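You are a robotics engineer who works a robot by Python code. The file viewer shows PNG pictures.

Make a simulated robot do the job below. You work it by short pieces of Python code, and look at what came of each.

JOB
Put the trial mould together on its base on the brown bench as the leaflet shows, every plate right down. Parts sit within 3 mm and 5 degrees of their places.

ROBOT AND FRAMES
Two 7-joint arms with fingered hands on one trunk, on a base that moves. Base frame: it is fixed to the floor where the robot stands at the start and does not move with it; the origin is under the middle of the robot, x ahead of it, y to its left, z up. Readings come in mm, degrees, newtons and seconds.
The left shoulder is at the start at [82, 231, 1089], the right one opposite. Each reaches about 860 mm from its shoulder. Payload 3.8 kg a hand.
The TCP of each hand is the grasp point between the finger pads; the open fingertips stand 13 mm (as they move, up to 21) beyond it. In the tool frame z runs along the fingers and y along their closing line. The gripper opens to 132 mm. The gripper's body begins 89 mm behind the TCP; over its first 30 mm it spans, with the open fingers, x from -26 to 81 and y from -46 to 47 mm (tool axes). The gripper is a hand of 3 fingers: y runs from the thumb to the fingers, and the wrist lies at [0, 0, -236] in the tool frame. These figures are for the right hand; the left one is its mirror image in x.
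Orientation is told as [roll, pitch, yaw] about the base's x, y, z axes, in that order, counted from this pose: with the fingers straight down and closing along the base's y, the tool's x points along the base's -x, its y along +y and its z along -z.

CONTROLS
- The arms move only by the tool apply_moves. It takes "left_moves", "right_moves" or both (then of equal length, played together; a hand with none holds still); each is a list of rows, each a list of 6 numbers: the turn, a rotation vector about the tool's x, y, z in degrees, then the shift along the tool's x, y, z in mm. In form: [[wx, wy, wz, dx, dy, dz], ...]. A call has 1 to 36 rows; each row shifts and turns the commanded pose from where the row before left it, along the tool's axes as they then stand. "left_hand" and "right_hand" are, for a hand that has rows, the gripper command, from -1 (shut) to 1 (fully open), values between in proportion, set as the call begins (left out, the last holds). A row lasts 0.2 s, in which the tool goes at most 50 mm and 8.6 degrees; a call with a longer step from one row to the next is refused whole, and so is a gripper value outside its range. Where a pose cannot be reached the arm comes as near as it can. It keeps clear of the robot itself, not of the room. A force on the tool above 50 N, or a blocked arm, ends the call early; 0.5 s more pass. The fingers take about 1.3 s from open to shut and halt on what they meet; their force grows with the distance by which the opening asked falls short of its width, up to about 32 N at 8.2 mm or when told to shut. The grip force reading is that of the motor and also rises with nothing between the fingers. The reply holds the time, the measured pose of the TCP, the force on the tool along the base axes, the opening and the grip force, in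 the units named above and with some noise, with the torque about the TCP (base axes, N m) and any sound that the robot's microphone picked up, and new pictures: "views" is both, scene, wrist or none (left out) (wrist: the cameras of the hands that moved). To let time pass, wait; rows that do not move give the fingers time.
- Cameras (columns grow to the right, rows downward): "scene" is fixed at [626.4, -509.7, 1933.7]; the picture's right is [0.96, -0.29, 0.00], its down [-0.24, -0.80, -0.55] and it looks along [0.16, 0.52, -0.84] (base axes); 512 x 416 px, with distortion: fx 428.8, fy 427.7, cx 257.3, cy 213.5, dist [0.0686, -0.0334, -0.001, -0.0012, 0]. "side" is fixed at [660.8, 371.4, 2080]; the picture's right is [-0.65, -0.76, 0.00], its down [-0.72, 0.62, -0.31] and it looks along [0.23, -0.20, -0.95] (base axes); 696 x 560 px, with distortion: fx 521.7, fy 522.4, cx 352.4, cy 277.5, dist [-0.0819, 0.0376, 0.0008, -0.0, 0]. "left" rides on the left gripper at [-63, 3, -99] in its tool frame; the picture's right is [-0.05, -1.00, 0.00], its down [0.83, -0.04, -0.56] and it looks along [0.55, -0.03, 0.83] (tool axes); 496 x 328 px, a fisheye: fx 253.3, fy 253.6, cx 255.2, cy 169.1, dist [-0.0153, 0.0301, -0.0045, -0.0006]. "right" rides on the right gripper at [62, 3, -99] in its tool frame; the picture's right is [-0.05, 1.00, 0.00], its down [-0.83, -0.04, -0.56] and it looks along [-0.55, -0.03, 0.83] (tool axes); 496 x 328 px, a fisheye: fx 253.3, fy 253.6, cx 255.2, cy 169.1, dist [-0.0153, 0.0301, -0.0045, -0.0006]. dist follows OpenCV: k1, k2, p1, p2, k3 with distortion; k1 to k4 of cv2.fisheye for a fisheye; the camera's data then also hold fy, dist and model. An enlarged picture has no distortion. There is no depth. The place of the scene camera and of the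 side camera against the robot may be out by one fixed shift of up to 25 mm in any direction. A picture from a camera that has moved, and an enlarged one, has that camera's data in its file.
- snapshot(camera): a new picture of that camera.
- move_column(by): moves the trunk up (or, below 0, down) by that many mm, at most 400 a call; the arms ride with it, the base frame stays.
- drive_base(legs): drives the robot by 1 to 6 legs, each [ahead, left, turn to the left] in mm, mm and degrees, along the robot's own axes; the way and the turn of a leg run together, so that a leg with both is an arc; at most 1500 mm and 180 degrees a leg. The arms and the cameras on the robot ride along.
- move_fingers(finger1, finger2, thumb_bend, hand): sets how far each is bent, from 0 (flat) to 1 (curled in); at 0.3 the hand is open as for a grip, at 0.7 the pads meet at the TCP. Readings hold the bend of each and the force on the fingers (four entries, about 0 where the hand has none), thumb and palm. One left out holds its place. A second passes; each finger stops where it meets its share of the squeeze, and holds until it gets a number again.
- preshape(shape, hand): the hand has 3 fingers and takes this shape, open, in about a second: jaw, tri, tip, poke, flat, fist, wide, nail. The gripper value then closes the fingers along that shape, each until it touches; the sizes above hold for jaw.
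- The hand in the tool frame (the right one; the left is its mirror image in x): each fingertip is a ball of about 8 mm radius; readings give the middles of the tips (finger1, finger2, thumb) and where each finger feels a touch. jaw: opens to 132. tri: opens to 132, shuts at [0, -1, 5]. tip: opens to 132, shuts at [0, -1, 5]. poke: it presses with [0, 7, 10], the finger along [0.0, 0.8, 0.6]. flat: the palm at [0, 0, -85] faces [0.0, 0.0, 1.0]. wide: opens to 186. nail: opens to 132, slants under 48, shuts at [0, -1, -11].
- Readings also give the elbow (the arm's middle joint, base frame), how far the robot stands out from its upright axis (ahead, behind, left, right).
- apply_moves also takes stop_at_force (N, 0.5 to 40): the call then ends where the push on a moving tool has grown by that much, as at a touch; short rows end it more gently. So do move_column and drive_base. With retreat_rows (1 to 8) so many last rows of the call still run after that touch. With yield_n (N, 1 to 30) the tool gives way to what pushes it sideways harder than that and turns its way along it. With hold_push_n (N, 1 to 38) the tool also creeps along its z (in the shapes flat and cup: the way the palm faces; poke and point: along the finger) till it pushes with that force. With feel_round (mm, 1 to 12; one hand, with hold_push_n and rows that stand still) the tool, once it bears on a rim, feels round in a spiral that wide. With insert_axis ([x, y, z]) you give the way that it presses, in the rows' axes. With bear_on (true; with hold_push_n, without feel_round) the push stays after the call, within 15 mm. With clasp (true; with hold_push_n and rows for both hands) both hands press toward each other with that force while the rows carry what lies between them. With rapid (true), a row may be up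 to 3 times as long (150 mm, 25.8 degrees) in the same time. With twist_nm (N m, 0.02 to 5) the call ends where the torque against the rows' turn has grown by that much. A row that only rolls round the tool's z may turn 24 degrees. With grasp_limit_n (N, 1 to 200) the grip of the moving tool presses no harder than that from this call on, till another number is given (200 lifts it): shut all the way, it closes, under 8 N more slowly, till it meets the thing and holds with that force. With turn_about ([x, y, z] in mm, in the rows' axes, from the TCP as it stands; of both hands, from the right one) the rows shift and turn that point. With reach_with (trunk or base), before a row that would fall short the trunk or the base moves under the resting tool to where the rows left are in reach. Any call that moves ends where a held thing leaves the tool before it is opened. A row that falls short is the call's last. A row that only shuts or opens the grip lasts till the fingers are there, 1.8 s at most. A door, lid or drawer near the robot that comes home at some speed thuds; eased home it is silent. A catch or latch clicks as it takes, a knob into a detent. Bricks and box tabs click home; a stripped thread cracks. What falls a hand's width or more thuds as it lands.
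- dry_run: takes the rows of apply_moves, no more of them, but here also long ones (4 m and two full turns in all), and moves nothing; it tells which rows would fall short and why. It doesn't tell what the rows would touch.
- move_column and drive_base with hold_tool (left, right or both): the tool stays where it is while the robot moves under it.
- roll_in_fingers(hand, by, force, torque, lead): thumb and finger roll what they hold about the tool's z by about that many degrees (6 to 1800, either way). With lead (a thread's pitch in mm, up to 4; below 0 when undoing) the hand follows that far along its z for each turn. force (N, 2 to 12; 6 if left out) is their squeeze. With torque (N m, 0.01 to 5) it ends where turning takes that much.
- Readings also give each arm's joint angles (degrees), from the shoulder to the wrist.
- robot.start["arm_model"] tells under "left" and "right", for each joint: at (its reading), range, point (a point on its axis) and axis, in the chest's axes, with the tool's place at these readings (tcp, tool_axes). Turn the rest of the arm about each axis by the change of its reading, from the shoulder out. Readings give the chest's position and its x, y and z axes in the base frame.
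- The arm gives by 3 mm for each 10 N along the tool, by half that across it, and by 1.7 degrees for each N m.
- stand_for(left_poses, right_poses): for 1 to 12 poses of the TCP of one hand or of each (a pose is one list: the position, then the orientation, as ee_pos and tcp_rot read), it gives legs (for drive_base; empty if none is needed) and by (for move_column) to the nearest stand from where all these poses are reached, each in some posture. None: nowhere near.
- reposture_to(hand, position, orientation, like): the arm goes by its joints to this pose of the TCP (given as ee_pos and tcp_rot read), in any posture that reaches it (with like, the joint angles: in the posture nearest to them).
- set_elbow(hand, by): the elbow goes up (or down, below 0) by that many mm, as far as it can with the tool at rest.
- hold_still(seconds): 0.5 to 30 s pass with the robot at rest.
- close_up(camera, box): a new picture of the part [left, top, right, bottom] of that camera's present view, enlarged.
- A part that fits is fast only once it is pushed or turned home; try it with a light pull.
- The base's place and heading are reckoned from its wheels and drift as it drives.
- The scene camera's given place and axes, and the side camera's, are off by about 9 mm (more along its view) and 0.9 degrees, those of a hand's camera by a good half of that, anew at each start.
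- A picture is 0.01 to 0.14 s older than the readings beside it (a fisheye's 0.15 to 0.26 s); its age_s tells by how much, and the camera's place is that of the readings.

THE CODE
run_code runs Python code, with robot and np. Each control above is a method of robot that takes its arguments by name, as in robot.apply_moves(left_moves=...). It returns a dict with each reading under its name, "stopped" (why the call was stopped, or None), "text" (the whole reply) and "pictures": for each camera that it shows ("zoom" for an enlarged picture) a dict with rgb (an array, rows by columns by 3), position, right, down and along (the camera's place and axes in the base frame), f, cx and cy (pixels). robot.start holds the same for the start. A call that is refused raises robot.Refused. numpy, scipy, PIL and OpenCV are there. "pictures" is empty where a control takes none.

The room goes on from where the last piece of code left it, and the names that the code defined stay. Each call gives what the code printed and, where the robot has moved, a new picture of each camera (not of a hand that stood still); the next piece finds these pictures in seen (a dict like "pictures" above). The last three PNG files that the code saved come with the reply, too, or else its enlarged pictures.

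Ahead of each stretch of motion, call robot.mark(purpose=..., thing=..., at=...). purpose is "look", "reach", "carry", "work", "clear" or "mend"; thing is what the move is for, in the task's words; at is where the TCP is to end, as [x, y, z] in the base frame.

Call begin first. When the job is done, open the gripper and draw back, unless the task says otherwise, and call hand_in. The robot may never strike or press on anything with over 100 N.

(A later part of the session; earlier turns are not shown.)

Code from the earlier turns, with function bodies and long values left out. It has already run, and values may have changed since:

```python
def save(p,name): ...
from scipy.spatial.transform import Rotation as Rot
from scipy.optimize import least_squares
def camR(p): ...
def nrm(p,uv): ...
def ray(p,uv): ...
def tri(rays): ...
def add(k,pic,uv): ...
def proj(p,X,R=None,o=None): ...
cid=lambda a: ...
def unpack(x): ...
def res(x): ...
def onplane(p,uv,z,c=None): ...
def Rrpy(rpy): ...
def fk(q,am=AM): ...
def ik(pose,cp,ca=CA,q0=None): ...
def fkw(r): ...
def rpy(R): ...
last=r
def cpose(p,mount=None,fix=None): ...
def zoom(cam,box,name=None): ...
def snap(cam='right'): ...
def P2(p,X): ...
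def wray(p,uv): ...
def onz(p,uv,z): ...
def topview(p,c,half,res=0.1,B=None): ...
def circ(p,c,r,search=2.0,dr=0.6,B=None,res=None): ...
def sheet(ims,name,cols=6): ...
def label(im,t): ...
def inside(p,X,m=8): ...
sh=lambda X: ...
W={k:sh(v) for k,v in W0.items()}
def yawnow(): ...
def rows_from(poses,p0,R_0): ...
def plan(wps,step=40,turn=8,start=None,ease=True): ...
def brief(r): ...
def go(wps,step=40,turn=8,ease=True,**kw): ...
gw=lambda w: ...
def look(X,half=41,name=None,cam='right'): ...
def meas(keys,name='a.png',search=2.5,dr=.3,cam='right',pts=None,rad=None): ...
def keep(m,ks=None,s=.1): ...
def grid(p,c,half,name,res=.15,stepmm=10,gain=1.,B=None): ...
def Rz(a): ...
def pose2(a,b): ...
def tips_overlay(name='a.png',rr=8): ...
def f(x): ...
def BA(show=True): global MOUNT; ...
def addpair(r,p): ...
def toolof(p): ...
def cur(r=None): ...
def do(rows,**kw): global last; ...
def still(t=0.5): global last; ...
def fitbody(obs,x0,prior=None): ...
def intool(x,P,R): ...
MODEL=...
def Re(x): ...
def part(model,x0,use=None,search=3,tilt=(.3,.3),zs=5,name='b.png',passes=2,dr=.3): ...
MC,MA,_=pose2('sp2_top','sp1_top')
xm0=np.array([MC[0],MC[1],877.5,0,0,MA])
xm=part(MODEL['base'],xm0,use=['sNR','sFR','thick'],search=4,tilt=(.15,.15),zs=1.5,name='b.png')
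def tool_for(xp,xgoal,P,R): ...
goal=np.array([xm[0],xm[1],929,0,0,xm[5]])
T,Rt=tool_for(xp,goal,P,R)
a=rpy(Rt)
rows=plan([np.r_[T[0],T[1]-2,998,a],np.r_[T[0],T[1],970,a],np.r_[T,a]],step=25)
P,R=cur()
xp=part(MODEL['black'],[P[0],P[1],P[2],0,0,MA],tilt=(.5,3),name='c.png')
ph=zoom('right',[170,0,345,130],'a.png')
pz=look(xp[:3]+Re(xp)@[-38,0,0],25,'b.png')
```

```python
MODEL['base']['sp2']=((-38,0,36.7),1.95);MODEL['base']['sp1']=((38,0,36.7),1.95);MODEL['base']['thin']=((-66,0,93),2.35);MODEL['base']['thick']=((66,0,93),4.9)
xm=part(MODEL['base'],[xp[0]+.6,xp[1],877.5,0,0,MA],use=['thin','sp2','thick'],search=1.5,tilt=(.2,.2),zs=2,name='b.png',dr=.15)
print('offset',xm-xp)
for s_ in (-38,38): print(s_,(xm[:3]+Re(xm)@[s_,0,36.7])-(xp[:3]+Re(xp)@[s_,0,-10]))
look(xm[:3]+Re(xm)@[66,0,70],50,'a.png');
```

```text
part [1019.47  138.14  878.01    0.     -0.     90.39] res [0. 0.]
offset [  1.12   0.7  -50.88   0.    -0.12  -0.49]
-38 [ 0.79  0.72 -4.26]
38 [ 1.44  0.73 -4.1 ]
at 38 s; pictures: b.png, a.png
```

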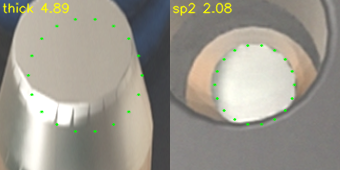

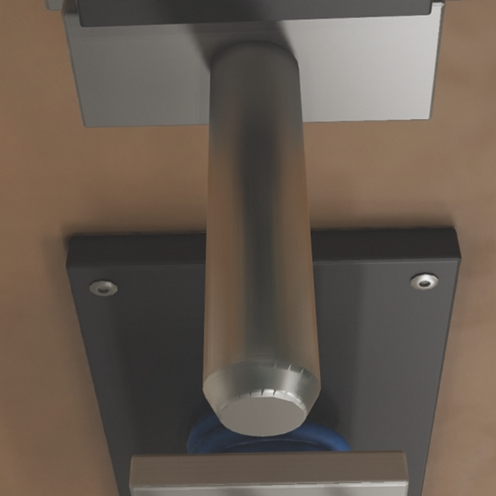

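```python
pa=look(xm[:3]+Re(xm)@[66,0,70],50)
def fitbase(obs,x0,tilt=.25,free=None):
    def f(x):
        out=[]
        for p,loc,uv in obs:
            loc=loc(x[6:]) if callable(loc) else np.array(loc,float)
            o,d=wray(p,uv);out+=list(np.cross(x[:3]+Re(x[:6])@loc-o,d)/.15)
        return np.r_[out,x[3]/tilt,x[4]/tilt,x[6:]/1.]
    s=least_squares(f,np.r_[x0,np.zeros(free or 0)]);print('base',s.x,'res',np.linalg.norm(s.fun[:3*len(obs)].reshape(-1,3),axis=1)*.15);return s.x[:6]
ob=[(ph,lambda g:np.array([-66,0,93+g[0]]),(223,53)),(pa,lambda g:np.array([66,0,93+g[0]]),(263,414)),(pz,(-38,0,36.7),(235,215)),
 (ph,lambda g:np.array([-52.7-g[1],-27-g[2],42.6]),(53,213)),(ph,lambda g:np.array([-52.7-g[1],27+g[2],42.6]),(419,199)),(pa,lambda g:np.array([79.3+g[3],-27-g[2],42.6]),(85,126)),(pa,lambda g:np.array([79.3+g[3],27+g[2],42.6]),(430,119))]
xm=fitbase(ob,xm,free=4)
for s_ in (-38,38): print(s_,(xm[:3]+Re(xm)@[s_,0,36.7])-(xp[:3]+Re(xp)@[s_,0,-10]))
```

```text
base [1018.97  137.35  880.37    0.07    0.26   90.98   -1.07   -0.56    1.44   -0.33] res [0.1  0.04 0.11 0.14 0.09 0.13 0.1 ]
-38 [ 0.72  0.1  -1.72]
38 [ 0.59  0.1  -1.92]
at 38 s; pictures: 267_zoom.png
```

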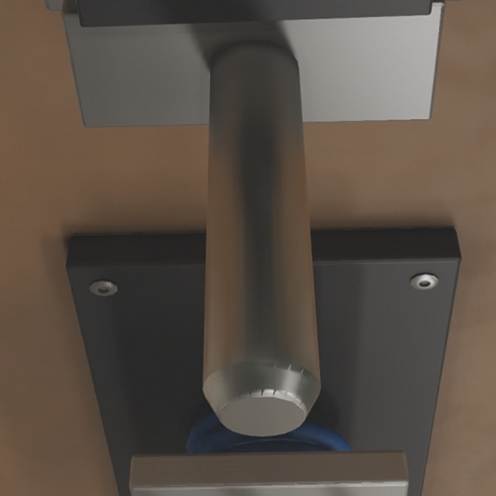

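```python
def wrows(deltas,R=None):
    """world-axis shifts -> rows, no turn"""
    R=cur()[1] if R is None else R
    return [[0.,0.,0.]+[float(v) for v in R.T@np.array(d,float)] for d in deltas]
do(wrows([[.65,.1,-.5],[0,0,-3],[0,0,-4]]+[[0,0,-5]]*5+[[0,0,-3],[0,0,-2],[0,0,-2]]),stop_at_force=5)
print(last['right_touch'])
ph=zoom('right',[130,0,380,250],'a.png')
```

```text
t 40.8 pos [1018.7, 139.3, 890.5] rot [0.2, 0.1, 91.7] F [-0.4, 2.4, -2.6] T [0.02, -0.02, 0.01] w 44.6 g 18.0 ff [7.7, 9.1, 0.1, 0.1, 16.7, 0.0] stopped None
   > right joints allow a turn about the tool's z of: [310.0, -60.0]
   by camera [1017.92  137.3   890.22] [ 0.28  0.01 91.64] tips [[11.8, 29.0, 5.1], [-12.0, 29.9, 5.0], [-0.1, -32.3, 4.4]]
[[11.8, 23.5, 4.9], [-10.8, 23.0, 5.1], [-0.3, -25.2, 3.2]]
at 41 s; pictures: scene, right, side, a.png
```

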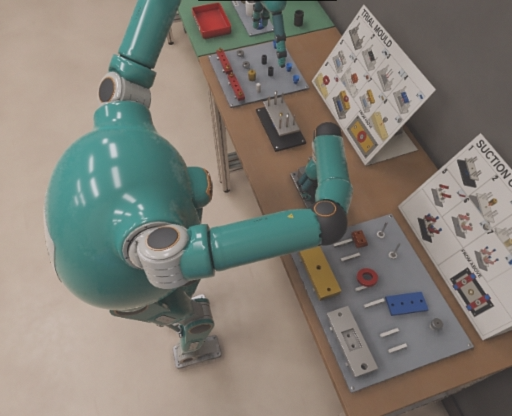

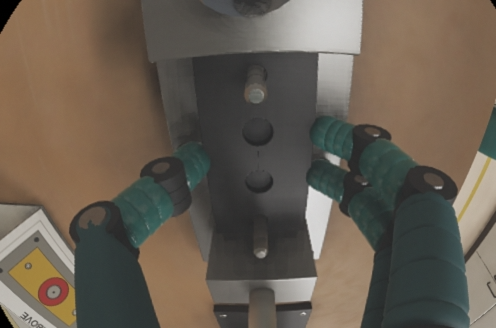

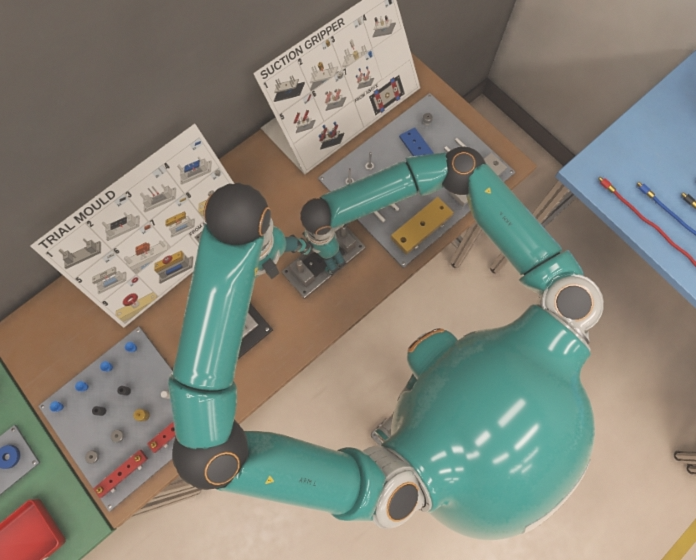

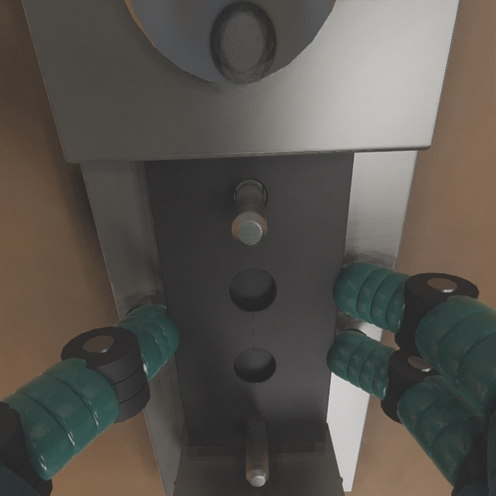

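```python
robot.mark(purpose='clear',thing='black plate',at=[1019,138,1000])
do([[0]*6]*2,right_hand=gw(64))
P,R=cur()
do(wrows([[0,0,10],[0,0,30],[0,0,35],[0,0,25]])+[[0]*6])
P,R=cur()
xm=part(MODEL['base'],[1019,138,877.5,0,0,MA],use=['thin','sp2','thick','sp1'],search=2.5,tilt=(.2,.2),zs=2,name='b.png',dr=.15)
xp=part(MODEL['black'],[xm[0],xm[1],xm[2]+10,0,0,MA],use=['2','3'],tilt=(.1,.1),zs=2,name='c.png');print(xp-xm)
ph=zoom('right',[150,0,360,210],'a.png')
```

```text
t 42.2 pos [1018.1, 137.0, 889.9] rot [0.2, 0.2, 91.7] F [-0.9, 0.1, 0.4] T [0.03, -0.02, -0.04] w 63.1 g 0.1 ff [0.0, 0.0, 0.0, 0.0, 0.0, 0.1] stopped None
   > right joints allow a turn about the tool's z of: [310.0, -60.0]
   by camera [1016.87  136.38  889.58] [ 0.32  0.13 91.62] tips [[11.2, 39.7, 6.2], [-11.6, 38.6, 4.6], [0.1, -41.0, 3.7]]
t 43.6 pos [1018.4, 137.7, 989.0] rot [0.2, 0.2, 91.7] F [0.3, -0.8, -0.7] T [0.03, -0.02, -0.01] w 63.5 g 0.1 ff [0.1, 0.1, 0.0, 0.1, 0.0, 0.0] stopped None
   > right joints allow a turn about the tool's z of: [310.0, -60.0]
   by camera [1017.92  135.86  988.76] [ 0.36 -0.03 91.61] tips [[11.2, 39.7, 6.2], [-11.6, 38.6, 4.6], [0.1, -41.0, 3.7]]
part [1019.73  137.3   877.66    0.05   -0.19   90.92] res [0.05 0.03 0.06 0.09]
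part [1019.74  136.54  886.79   -0.      0.     91.2 ] res [0.01 0.01]
[ 0.01 -0.76  9.13 -0.05  0.2   0.28]
at 44 s; pictures: scene, right, side, b.png, c.png, a.png
```

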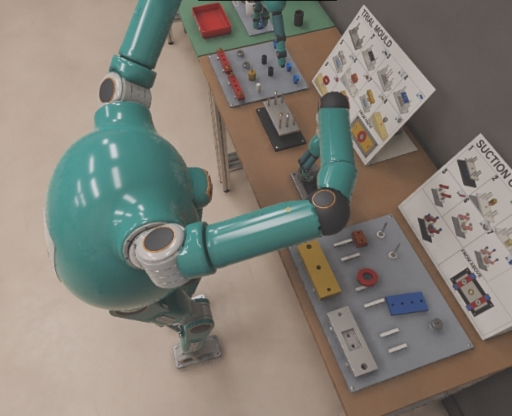

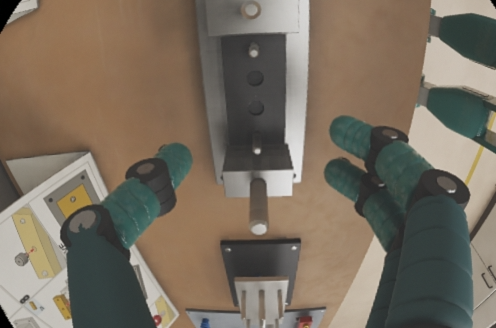

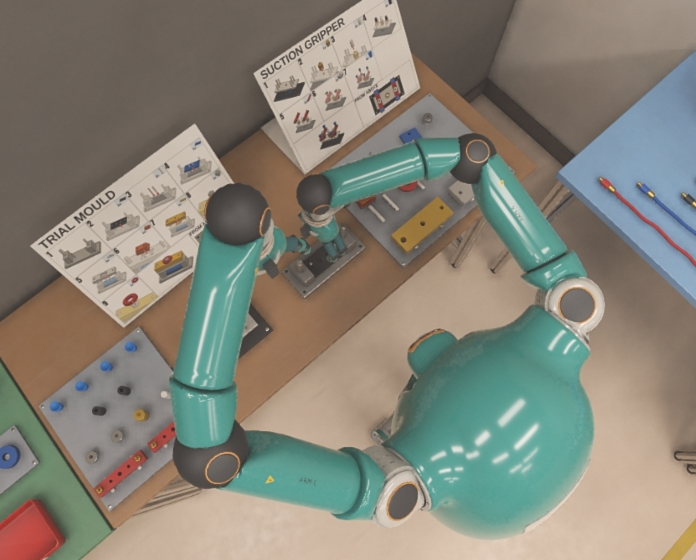

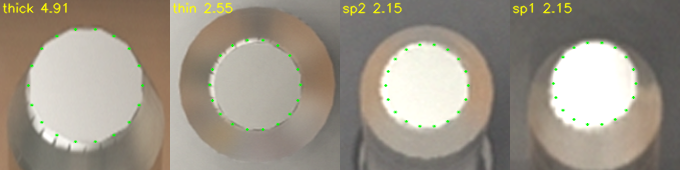

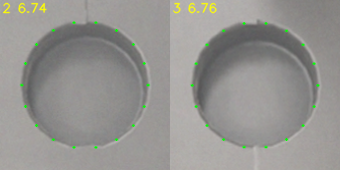

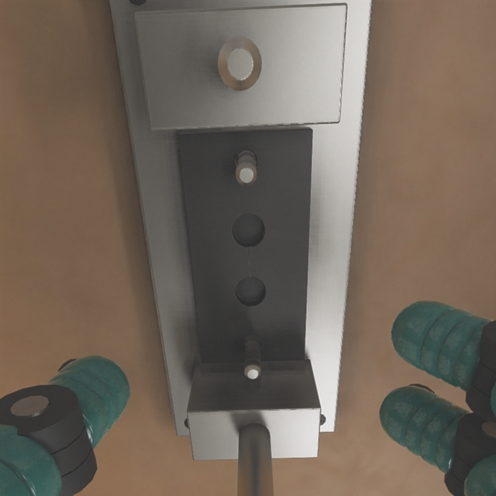

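```python
XM=xm.copy();XB=xp.copy()
print(W['pin1_top'],W['pin1_bot'],W['pin2_top'],W['pin2_bot'])
c=W['pin1_bot'];robot.mark(purpose='reach',thing='first ejector pin',at=[c[0],c[1],930])
last=robot.preshape(shape='tri',hand='right');brief(last);print(last['right_fingertips'])
rows=plan([[1040,100,1000,0,0,91],[1130,-30,990,0,0,91],[c[0],c[1],966,0,0,91]],step=42);print(robot.dry_run(right_moves=rows)['text'])
do(rows+[[0]*6],right_hand=gw(26))
ph=zoom('right',[170,50,350,230],'a.png')
```

```text
[1143.12  -49.72  939.16] [1142.9   -49.52  874.27] [1144.23 -119.64  939.17] [1143.97 -119.44  874.3 ]
t 44.5 pos [1018.2, 137.7, 988.8] rot [0.2, 0.2, 91.7] F [-0.2, 0.4, 0.3] T [-0.01, 0.0, -0.01] w 131.8 g 0.1 ff [0.0, 0.0, 0.0, 0.0, 0.1, 0.0] stopped None
[[12.1, 73.0, 6.6], [-12.3, 73.0, 6.0], [-0.8, -75.3, 4.0]]
every row is in reach
right fingertips at the last pose, as now bent (base frame): [[1071.0, -60.0, 961.0], [1070.0, -36.0, 961.0], [1219.0, -45.0, 964.0]]
t 46.6 pos [1142.2, -46.4, 970.7] rot [-0.3, 0.4, 91.1] F [-0.9, -0.3, 0.1] T [-0.01, -0.02, -0.01] w 31.7 g 7.9 ff [0.1, 0.1, 0.0, 0.0, 0.0, 0.0] stopped None
   > right joints allow a turn about the tool's z of: [320.0, -20.0]
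   by camera [1141.48  -46.78  970.26] [-0.12  0.17 91.12] tips [[11.7, 19.3, 4.0], [-11.3, 20.3, 4.9], [0.6, -26.7, 3.9]]
at 47 s; pictures: scene, right, side, a.png
```

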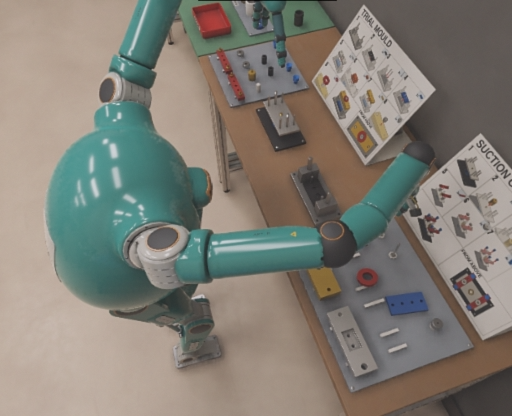

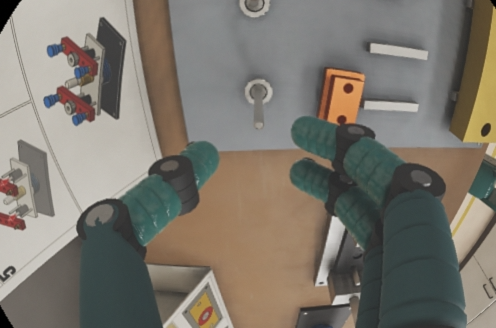

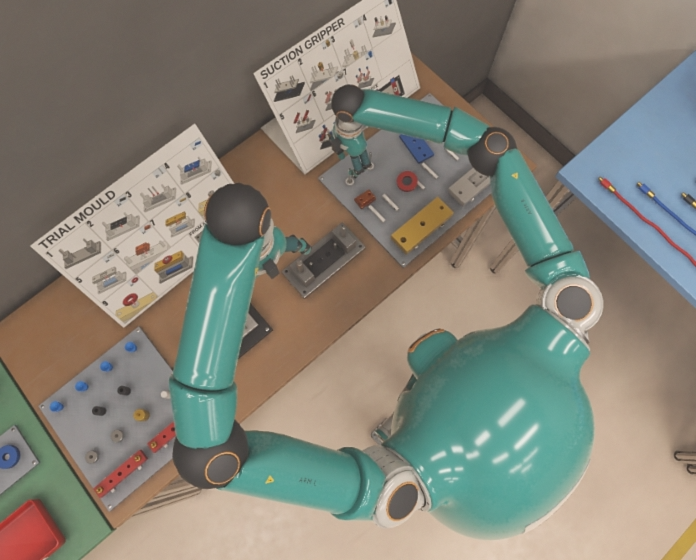

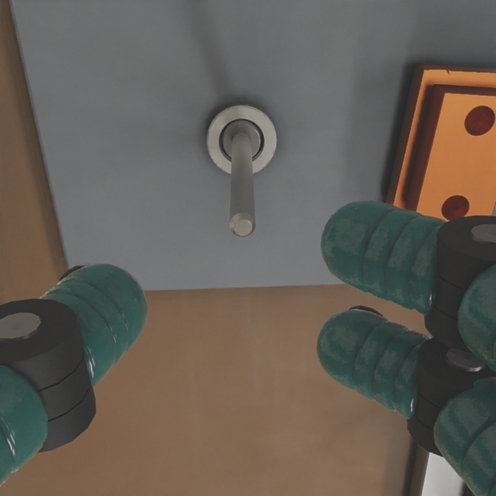

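```python
P,R=cur()
m=meas(['pin1_bot'],search=3.5,name='b.png')
d=m['pin1_bot']['X']-W['pin1_bot']
pt=look(W['pin1_top']+d,41)
c=circ(pt,W['pin1_top']+d,1.7,search=2.5,dr=.2);print('top',c['X'],c['r']);sheet([c['vis']],'c.png',1)
pp=look(np.array([W['pin1_top']+d,W['pin1_bot']+d]),20,'a.png')
print(R.T@(c['X']-P),R.T@(m['pin1_bot']['X']-P))
print(last['right_bend'])
```

```text
pin1_bot [1141.98  -49.52  874.27] d [-0.91  0.    0.  ] r 10.99 sc 5.05
top [1141.91  -49.49  939.16] 1.9500000000000002
[ 2.63 -0.3  31.11] [ 2.47 -0.25 96.  ]
[0.63, 0.63, 0.59]
at 47 s; pictures: b.png, c.png, a.png
```

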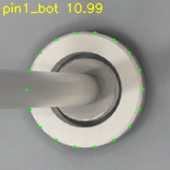

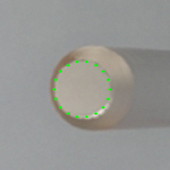

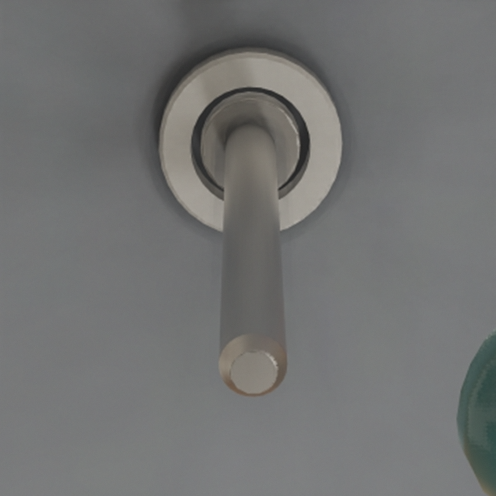

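```python
do([[0,0,0,-3.3,0.2,7],[0,0,0,0,0,4],[0]*6,[0]*6],right_hand=gw(12));print(last['right_bend'])
def pinpos(Xg,zt,zb,ring=True,search=3,name='b.png'):
    pt=look(np.r_[Xg[:2],zt],41);c=circ(pt,np.r_[Xg[:2],zt],1.9,search=search,dr=.15);v=[label(c['vis'],'top')];out=[c['X']]
    if ring:
        pb=look(np.r_[Xg[:2],zb],41);c=circ(pb,np.r_[Xg[:2],zb],10.95,search=search,dr=.3);v.append(label(c['vis'],f"ring {c['r']:.2f}"));out.append(c['X'])
    sheet(v,name,2);return out
P,R=cur();a,b=pinpos(c['X'],939.2,874.3);print(a,b,R.T@(a-P),R.T@(b-P))
ph=zoom('right',[190,70,330,210],'a.png')
```

```text
t 47.9 pos [1142.6, -43.4, 959.4] rot [-0.3, 0.3, 91.1] F [-0.3, 0.3, 0.4] T [-0.02, 0.0, 0.0] w 11.9 g 0.1 ff [0.0, 0.1, 0.1, 0.0, 0.1, 0.0] stopped None
   > right joints allow a turn about the tool's z of: [320.0, -20.0]
   by camera [1142.57  -43.83  958.07] [-0.16  0.26 91.1 ] tips [[12.0, 12.8, 5.4], [-12.4, 13.6, 5.1], [-0.5, -15.1, 3.8]]
[0.67, 0.67, 0.66]
[1142.47  -49.58  939.2 ] [1142.44  -49.53  874.3 ] [ 5.66  0.26 18.89] [ 5.31  0.47 83.79]
at 48 s; pictures: scene, right, side, b.png, a.png
```

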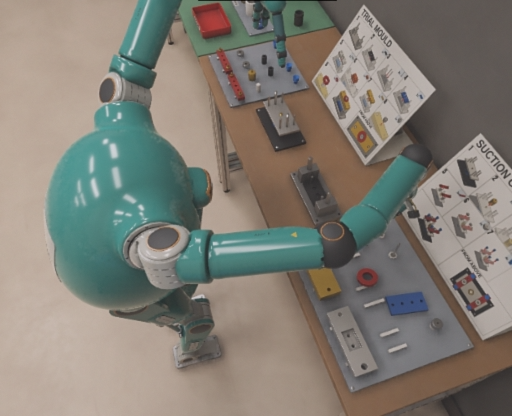

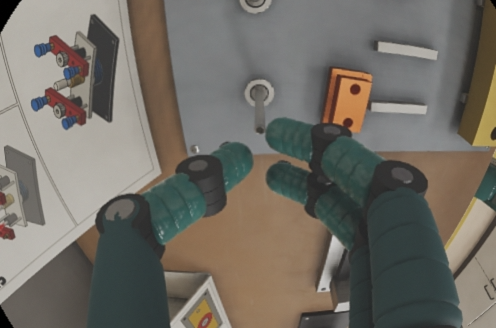

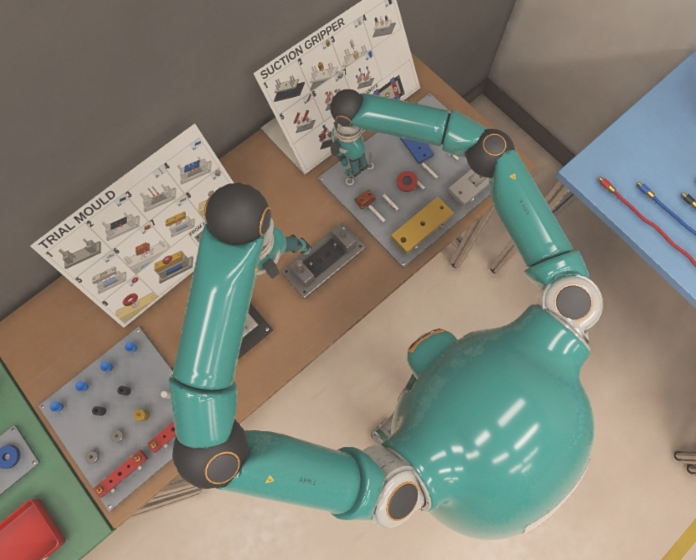

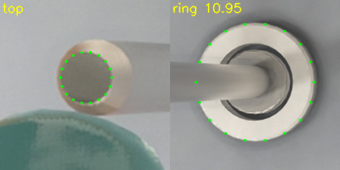

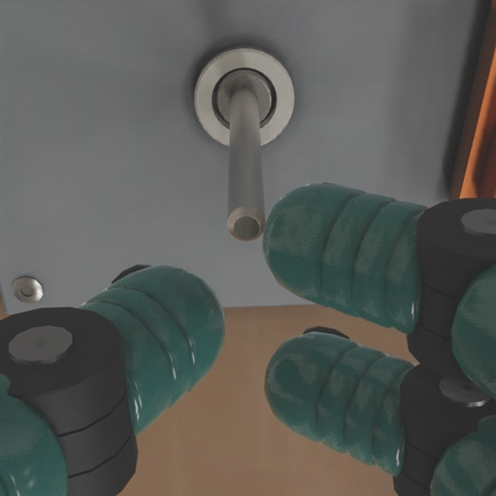

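```python
do([[0,0,0,-.3,0.9,9],[0,0,0,0,0,10],[0,0,0,0,0,7]])
p0=zoom('right',[190,70,330,210],'b.png')
do([[0]*6]*3,right_hand=-1,grasp_limit_n=4);print(last['right_bend'],last.get('right_touch'))
ph=zoom('right',[190,70,330,210],'a.png')
```

```text
t 48.9 pos [1142.7, -44.5, 930.8] rot [-0.4, 0.3, 91.2] F [0.0, 0.7, -0.1] T [0.01, 0.0, -0.01] w 11.8 g 0.0 ff [0.0, 0.0, 0.0, 0.1, 0.0, 0.0] stopped None
   > right joints allow a turn about the tool's z of: [320.0, -20.0]
   by camera [1142.16  -43.45  932.16] [-0.26  0.27 91.09] tips [[12.5, 14.1, 4.5], [-11.9, 14.4, 5.4], [-0.5, -15.1, 3.8]]
t 50.3 pos [1142.6, -44.7, 930.8] rot [-0.4, 0.2, 91.1] F [0.2, 0.0, 0.3] T [0.0, 0.01, 0.02] w 0.1 g 3.3 ff [3.2, 0.0, 0.1, 0.1, 3.3, 0.0] stopped None
   > right joints allow a turn about the tool's z of: [320.0, -20.0]
   by camera [1142.07  -43.67  932.15] [-0.25  0.28 91.06] tips [[12.5, 8.2, 6.0], [-11.9, 5.4, 4.2], [-0.3, -6.6, 4.4]]
[0.7, 0.71, 0.7] [[7.0, 3.9, 4.6], None, [3.5, -1.5, 4.0]]
at 50 s; pictures: scene, right, side, b.png, a.png
```

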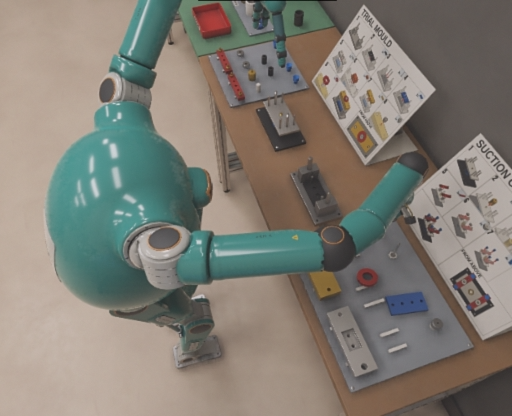

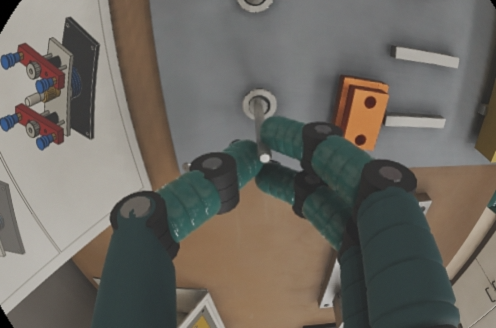

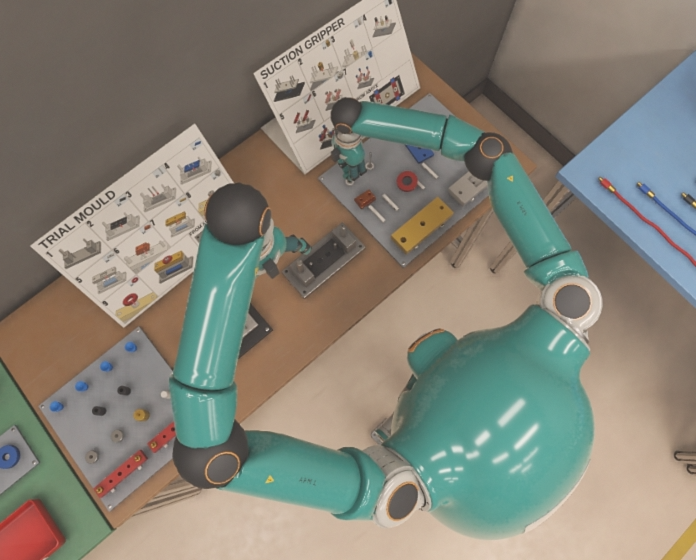

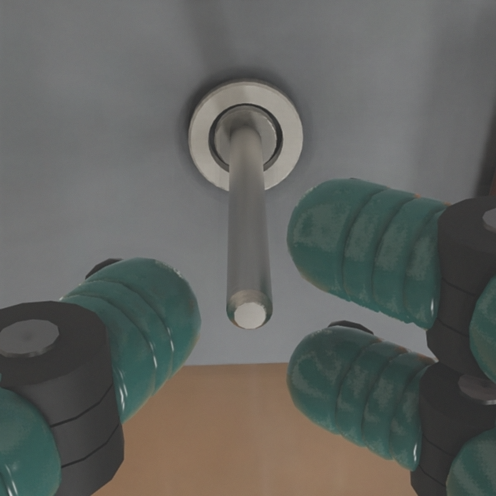

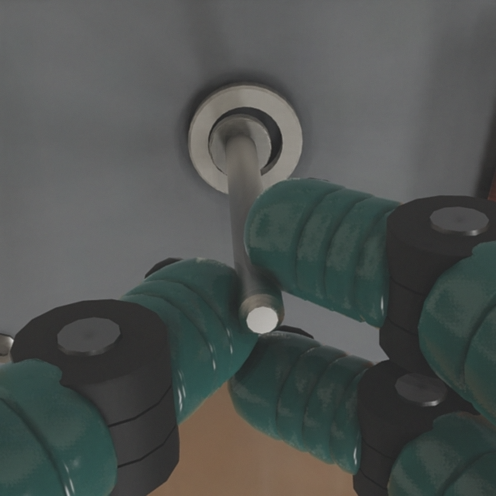

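```python
CB=[XB[:3]+Re(XB)@[s_,0,0] for s_ in (-13,13)];print(CB)
robot.mark(purpose='carry',thing='first ejector pin',at=[CB[0][0],CB[0][1]+6,946])
P,R=cur()
do(wrows([[0,0,4],[0,0,8],[0,0,12]]),);print(last['right_bend'],last.get('right_touch'))
P,R=cur()
rows=plan([[1128,-20,992,0,0,91],[1045,105,997,0,0,91],[CB[0][0],CB[0][1]+6,982,0,0,91]],step=35)
do(rows+[[0]*6]*2);print(last['right_bend'],last.get('right_touch'))
ph=zoom('right',[190,50,330,190],'a.png')
```

```text
[array([1020.01,  123.54,  886.79]), array([1019.47,  149.53,  886.79])]
t 51.3 pos [1142.1, -45.0, 954.7] rot [-0.4, 0.2, 91.1] F [-0.3, 0.5, -0.3] T [-0.01, 0.03, -0.02] w 0.1 g 2.6 ff [2.9, 0.1, 0.0, 0.0, 3.0, 0.0] stopped None
   > right joints allow a turn about the tool's z of: [320.0, -20.0]
   by camera [1141.21  -45.51  956.34] [-0.18  0.19 91.1 ] tips [[11.6, 7.2, 5.0], [-11.9, 5.4, 4.2], [-0.3, -6.6, 4.4]]
[0.7, 0.71, 0.7] [[6.7, 3.5, 4.7], None, [3.1, -1.6, 3.9]]
t 53.4 pos [1020.9, 132.5, 981.3] rot [0.1, -0.3, 91.1] F [0.2, -0.7, -0.4] T [-0.01, -0.01, 0.01] w 0.1 g 2.7 ff [2.7, 0.1, 0.0, 0.1, 2.9, 0.1] stopped None
   > right joints allow a turn about the tool's z of: [310.0, -60.0]
   by camera [1019.81  132.43  983.33] [ 0.14 -0.37 90.95] tips [[11.6, 7.2, 5.0], [-11.9, 5.4, 4.2], [-0.3, -6.6, 4.4]]
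[0.7, 0.71, 0.7] [[7.3, 3.6, 5.8], None, [2.8, -1.3, 3.4]]
at 53 s; pictures: scene, right, side, a.png
```

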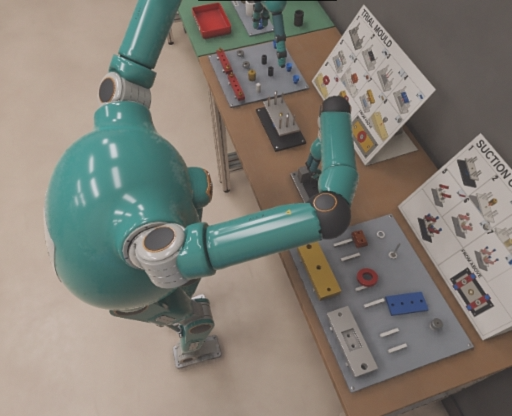

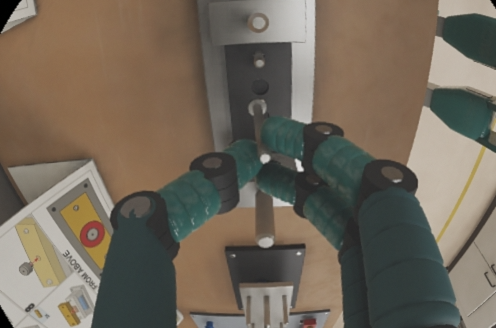

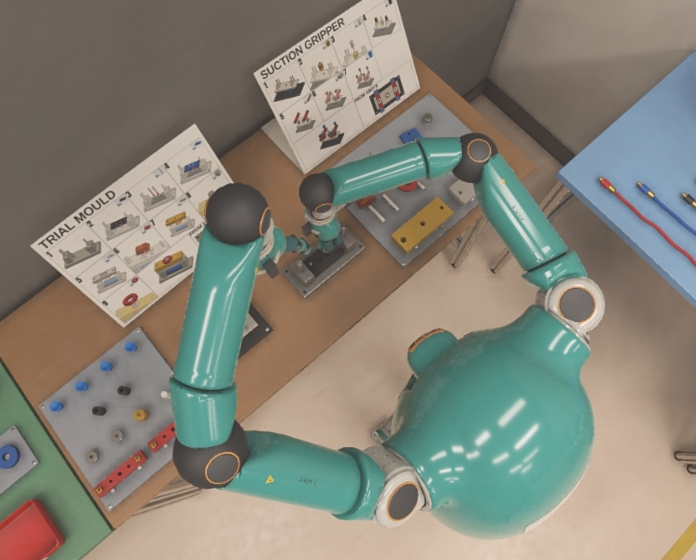

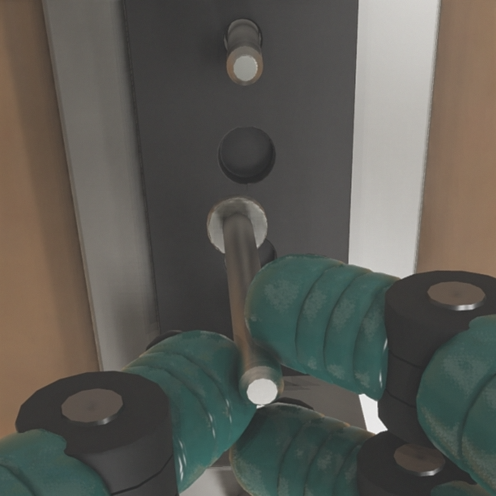

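```python
def ontool(p,uv,zt,P,R):
    o,d=wray(p,uv);o=R.T@(o-P);d=R.T@d;return o+d*(zt-o[2])/d[2]
def pin_in_hand(uv_top,uv_head,p,zt=-7.1,L=65.5):
    P,R=cur();vis=[];out=[]
    for uv,z,r_,dr in ((uv_top,zt,1.9,.2),(uv_head,zt+L,5.6,.5)):
        X=P+R@ontool(p,uv,z,P,R);q=look(X,41);c=circ(q,X,r_,search=1,dr=dr);vis.append(label(c['vis'],f"{c['r']:.2f}"));out.append(R.T@(c['X']-P))
    return out,vis
(tp,hd),vis=pin_in_hand((262,391),(237,225),ph);print(tp,hd,np.degrees(np.arctan2((hd-tp)[:2],(hd-tp)[2])))
P,R=cur()
xm=part(MODEL['base'],[1019.7,137.3,877.6,0,0,MA],use=['thin','sp2','thick'],search=3,tilt=(.2,.2),zs=2,name='b.png',dr=.15)
X=xm[:3]+Re(xm)@[-13.7,0,9.3];q=look(X,41);c=circ(q,X,6.6,search=1.5,dr=.3);vis.append(label(c['vis'],f"{c['r']:.2f}"));sheet(vis,'c.png',3);cb=c['X'];print(cb,Re(xm).T@(cb-xm[:3]))
Pp,Rp=toolof(p0);X=Pp+Rp@ontool(p0,(245,137),58.4,Pp,Rp);c=circ(p0,X,5.6,search=1,dr=.5);print('standing head',c['r'],Rp.T@(c['X']-Pp),ontool(p0,(250,315),-7.1,Pp,Rp));sheet([c['vis']],'a.png',1)
```

```text
[ 5.09  2.05 -7.1 ] [ 3.16 -1.22 58.4 ] [-1.69 -2.86]
part [1018.49  140.9   875.83    0.43   -0.78   89.97] res [0.01 0.05 0.06]
[1018.33  127.23  884.95] [-13.55   0.23   9.3 ]
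standing head 6.1937500000000005 [ 5.87  0.51 58.4 ] [ 5.89  0.45 -7.1 ]
at 53 s; pictures: b.png, c.png, a.png
```

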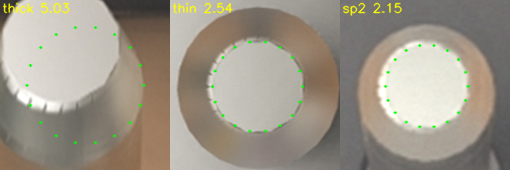

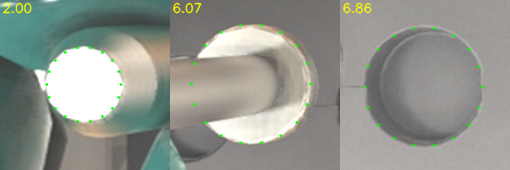

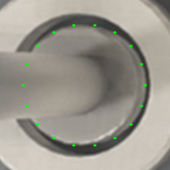

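```python
xm=part(MODEL['base'],[1017.6,141.5,877.6,0,0,MA],use=['thin','sp2'],search=2,tilt=(.1,.1),zs=1,name=None,dr=.15)
xm=part(MODEL['base'],xm,use=['thin','sp2','thick'],search=5,tilt=(.2,.2),zs=2,name='b.png',dr=.15)
X=xm[:3]+Re(xm)@[-13.7,0,9.3];q=look(X,41);c=circ(q,X,6.6,search=1.5,dr=.3);cb=c['X'];print(cb,Re(xm).T@(cb-xm[:3]),c['r'])
def upright(tp,hd,R):
    a=R@(tp-hd);a/=np.linalg.norm(a);v=np.cross(a,[0,0,1.]);return Rot.from_rotvec(v/np.linalg.norm(v)*np.arcsin(np.linalg.norm(v))).as_matrix()@R
Rt=upright(tp,hd,R);T=cb+[0,0,3.5+6]-Rt@hd;print(T,rpy(Rt))
```

```text
part [1018.01  139.68  880.16   -0.     -0.1    90.95] res [0.04 0.04]
part [1018.16  139.94  879.45   -0.02   -0.26   90.82] res [0.01 0.02 0.02]
[1018.37  126.12  888.69] [-13.78  -0.02   9.3 ] 6.75
[1019.98  131.02  956.46] [ 2.86  1.69 90.98]
at 53 s; pictures: b.png
```

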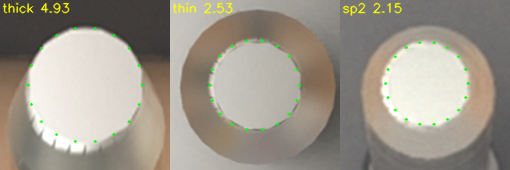

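```python
do(plan([np.r_[T,rpy(Rt)]],step=12,turn=2)+[[0]*6]*2)
ph=zoom('right',[190,50,330,190],'a.png')
P,R=cur()
Xt=P+R@tp;Xh=P+R@hd
(tp2,hd2),vis=pin_in_hand(P2(ph,Xt),P2(ph,Xh),ph);print(tp2,hd2)
xm2=part(MODEL['base'],xm,use=['thin','sp2'],search=2.5,tilt=(.1,.1),zs=1.5,name='b.png',dr=.15)
cb=xm2[:3]+Re(xm2)@[-13.78,0,9.3];print('cb',cb,'head',P+R@hd2,'top',P+R@tp2)
look(P+R@hd2,22,'c.png');
```

```text
t 54.7 pos [1020.2, 129.0, 954.8] rot [2.6, 1.8, 91.1] F [-0.4, -0.2, -0.1] T [0.02, 0.02, 0.0] w 0.1 g 3.1 ff [2.9, 0.1, 0.0, 0.1, 2.9, 0.1] stopped None
   > right joints allow a turn about the tool's z of: [310.0, -50.0]
   by camera [1020.3   129.28  954.1 ] [ 2.73  1.81 91.05] tips [[11.6, 7.2, 5.0], [-11.9, 5.4, 4.2], [-0.3, -6.6, 4.4]]
[ 5.08  2.09 -7.1 ] [ 3.18 -1.33 58.4 ]
part [1018.77  138.49  878.92   -0.02   -0.25   91.08] res [0. 0.]
cb [1019.03  124.67  888.16] head [1018.93  124.23  895.84] top [1018.64  124.4   961.45]
at 55 s; pictures: scene, right, side, a.png, b.png, c.png
```

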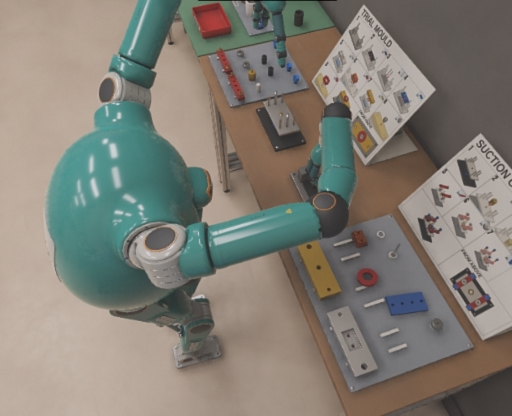

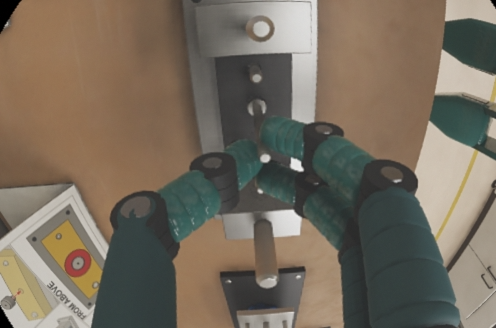

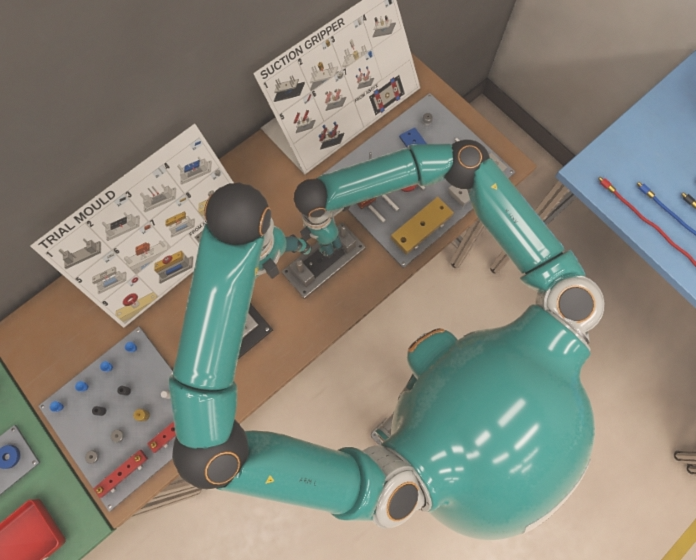

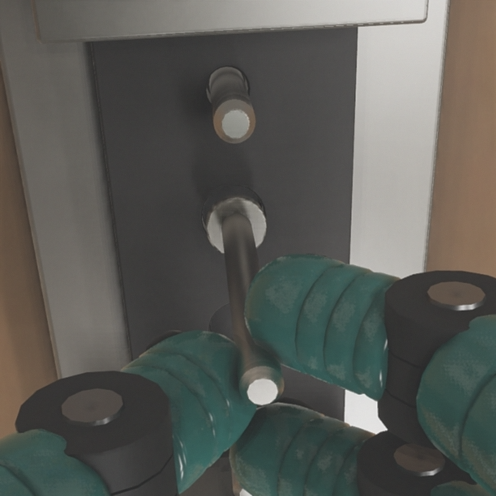

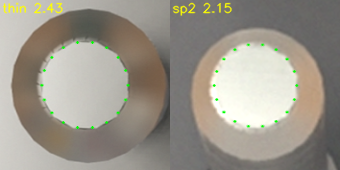

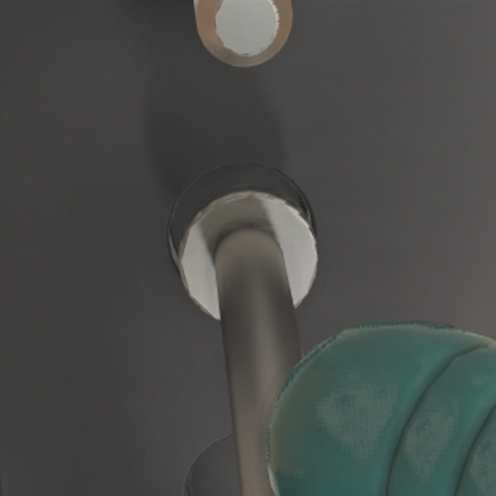

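```python
do(wrows([[.1,.4,-2],[0,0,-2],[0,0,-2],[0,0,-1.5],[0,0,-1]])+[[0]*6]*2,stop_at_force=2);print(last.get('right_mean force'))
ph=zoom('right',[190,50,330,190],'a.png')
P,R=cur()
(tp2,hd2),vis=pin_in_hand(P2(ph,P+R@tp),P2(ph,P+R@hd),ph);print(tp2,hd2)
xm2=part(MODEL['base'],xm2,use=['thin','sp2'],search=2.5,tilt=(.1,.1),zs=1.5,name='b.png',dr=.15)
cb=xm2[:3]+Re(xm2)@[-13.78,0,9.3];print('cb',cb,'head',P+R@hd2,'top',P+R@tp2)
look(P+R@hd2,22,'c.png');
```

```text
t 56.3 pos [1020.5, 131.0, 945.1] rot [2.6, 1.8, 91.1] F [0.6, -0.6, 0.0] T [0.0, -0.02, 0.03] w 0.1 g 2.7 ff [2.8, 0.0, 0.0, 0.0, 2.9, 0.0] stopped None
   > right joints allow a turn about the tool's z of: [310.0, -50.0]
   by camera [1020.21  130.53  946.98] [ 2.66  1.73 90.96] tips [[11.6, 7.2, 5.0], [-11.9, 5.4, 4.2], [-0.3, -6.6, 4.4]]
[-0.33, 0.03, -0.08]
[ 5.08  2.09 -7.1 ] [ 3.12 -1.23 58.4 ]
part [1018.19  138.87  879.84   -0.02   -0.26   90.96] res [0.01 0.01]
cb [1018.42  125.05  889.08] head [1018.81  125.63  888.71] top [1018.53  125.64  954.32]
at 56 s; pictures: scene, right, side, a.png, b.png, c.png
```

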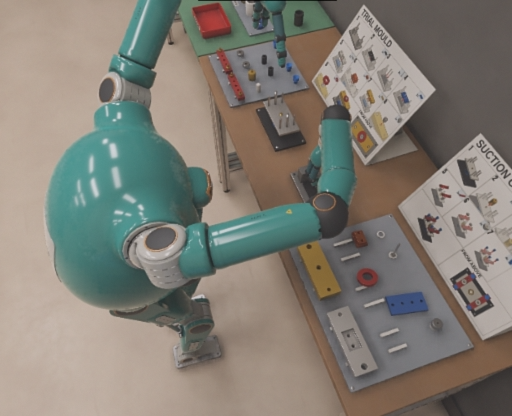

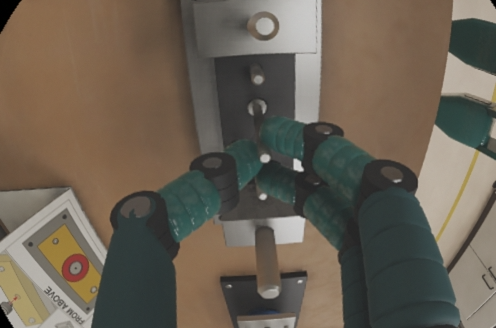

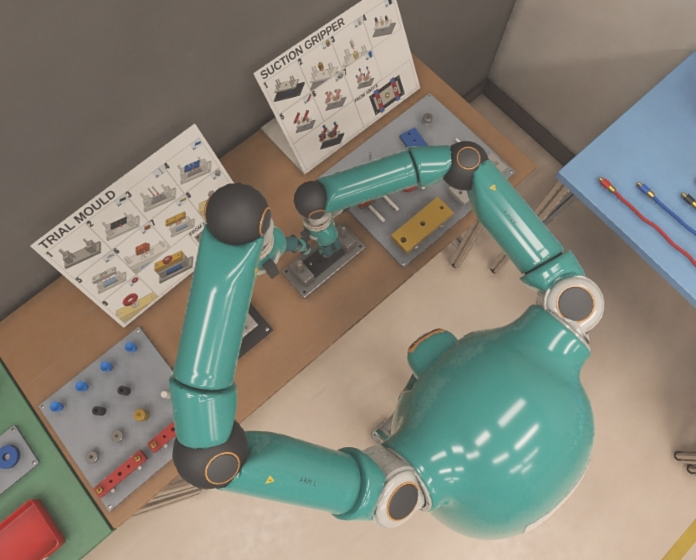

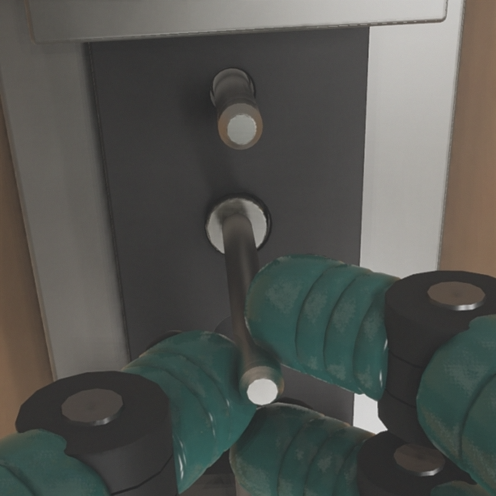

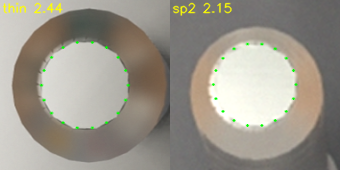

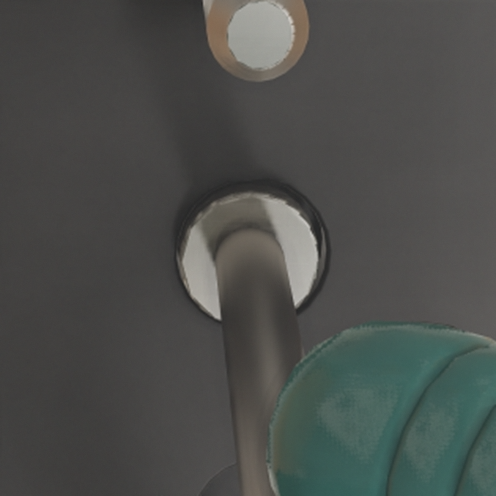

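```python
do(wrows([[-.3,-.4,-1.2]])+[[0]*6]*2,stop_at_force=2);print(last.get('right_mean force'))
robot.mark(purpose='clear',thing='first ejector pin',at=[1020,131,990])
do([[0]*6]*2,right_hand=gw(14))
ph=zoom('right',[190,50,330,190],'a.png')
```

```text
t 57.1 pos [1021.2, 131.3, 943.6] rot [2.6, 1.8, 91.1] F [-0.3, 0.0, -0.9] T [0.02, -0.01, 0.01] w 0.1 g 2.8 ff [2.8, 0.0, 0.0, 0.0, 2.9, 0.1] stopped None
   > right joints allow a turn about the tool's z of: [310.0, -50.0]
   by camera [1021.14  129.58  943.62] [ 2.68  1.69 91.08] tips [[11.6, 7.2, 5.0], [-11.9, 5.4, 4.2], [-0.3, -6.6, 4.4]]
[0.02, -0.21, 0.21]
t 58.5 pos [1021.0, 131.4, 943.9] rot [2.6, 1.8, 91.1] F [-0.1, -0.3, 0.4] T [-0.03, 0.03, 0.01] w 13.0 g 0.0 ff [0.1, 0.0, 0.0, 0.0, 0.0, 0.0] stopped None
   > right joints allow a turn about the tool's z of: [310.0, -50.0]
   by camera [1020.98  129.76  944.  ] [ 2.66  1.71 91.09] tips [[12.7, 15.1, 5.5], [-11.7, 14.8, 5.5], [0.1, -16.9, 3.8]]
at 59 s; pictures: scene, right, side, a.png
```

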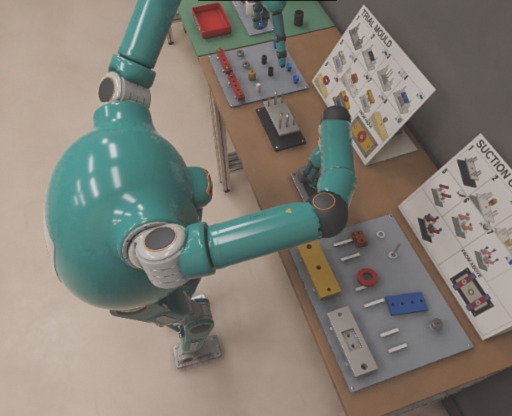

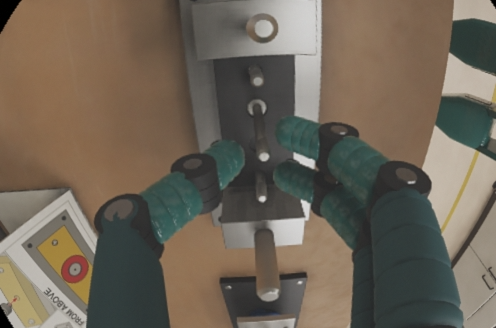

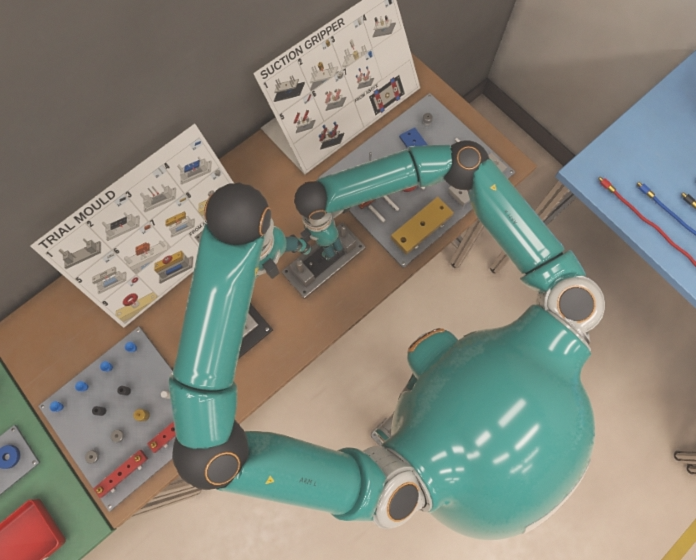

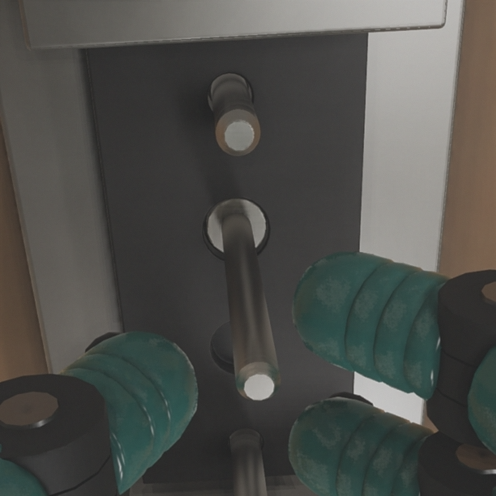

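```python
P,R=cur();Rt=Rrpy([0,0,70]);T=np.r_[W['pin2_top'][:2],939.2]-Rt@[5.8,-.4,21]
robot.mark(purpose='reach',thing='second ejector pin',at=[T[0],T[1],932])
r1=wrows([[0,0,8],[0,0,18]],R)
rows=r1+plan([[1030,122,998,1,1,88],[1125,-75,995,0,0,72],np.r_[T,0,0,70]],step=42,start=(P+[0,0,26],R))
do(rows+[[0]*6]*2)
P,R=cur();a,b=pinpos(W['pin2_top'],939.2,874.3,search=4);print(a,b,R.T@(a-P),R.T@(b-P))
ph=zoom('right',[190,70,330,210],'a.png')
```

```text
t 61.2 pos [1146.6, -113.6, 959.9] rot [-0.1, -0.1, 70.1] F [0.6, 0.1, 0.7] T [-0.01, -0.04, 0.0] w 13.4 g 0.0 ff [0.0, 0.1, 0.1, 0.0, 0.1, 0.0] stopped None
   > right joints allow a turn about the tool's z of: [310.0, -30.0]
   by camera [1146.28 -113.82  960.14] [ 0.03 -0.09 70.07] tips [[12.7, 15.1, 5.5], [-11.8, 14.7, 5.1], [0.1, -16.9, 3.8]]
[1143.14 -120.53  939.2 ] [1143.14 -120.39  874.3 ] [ 7.4   0.66 20.92] [ 7.38  0.67 85.82]
at 61 s; pictures: scene, right, side, b.png, a.png
```

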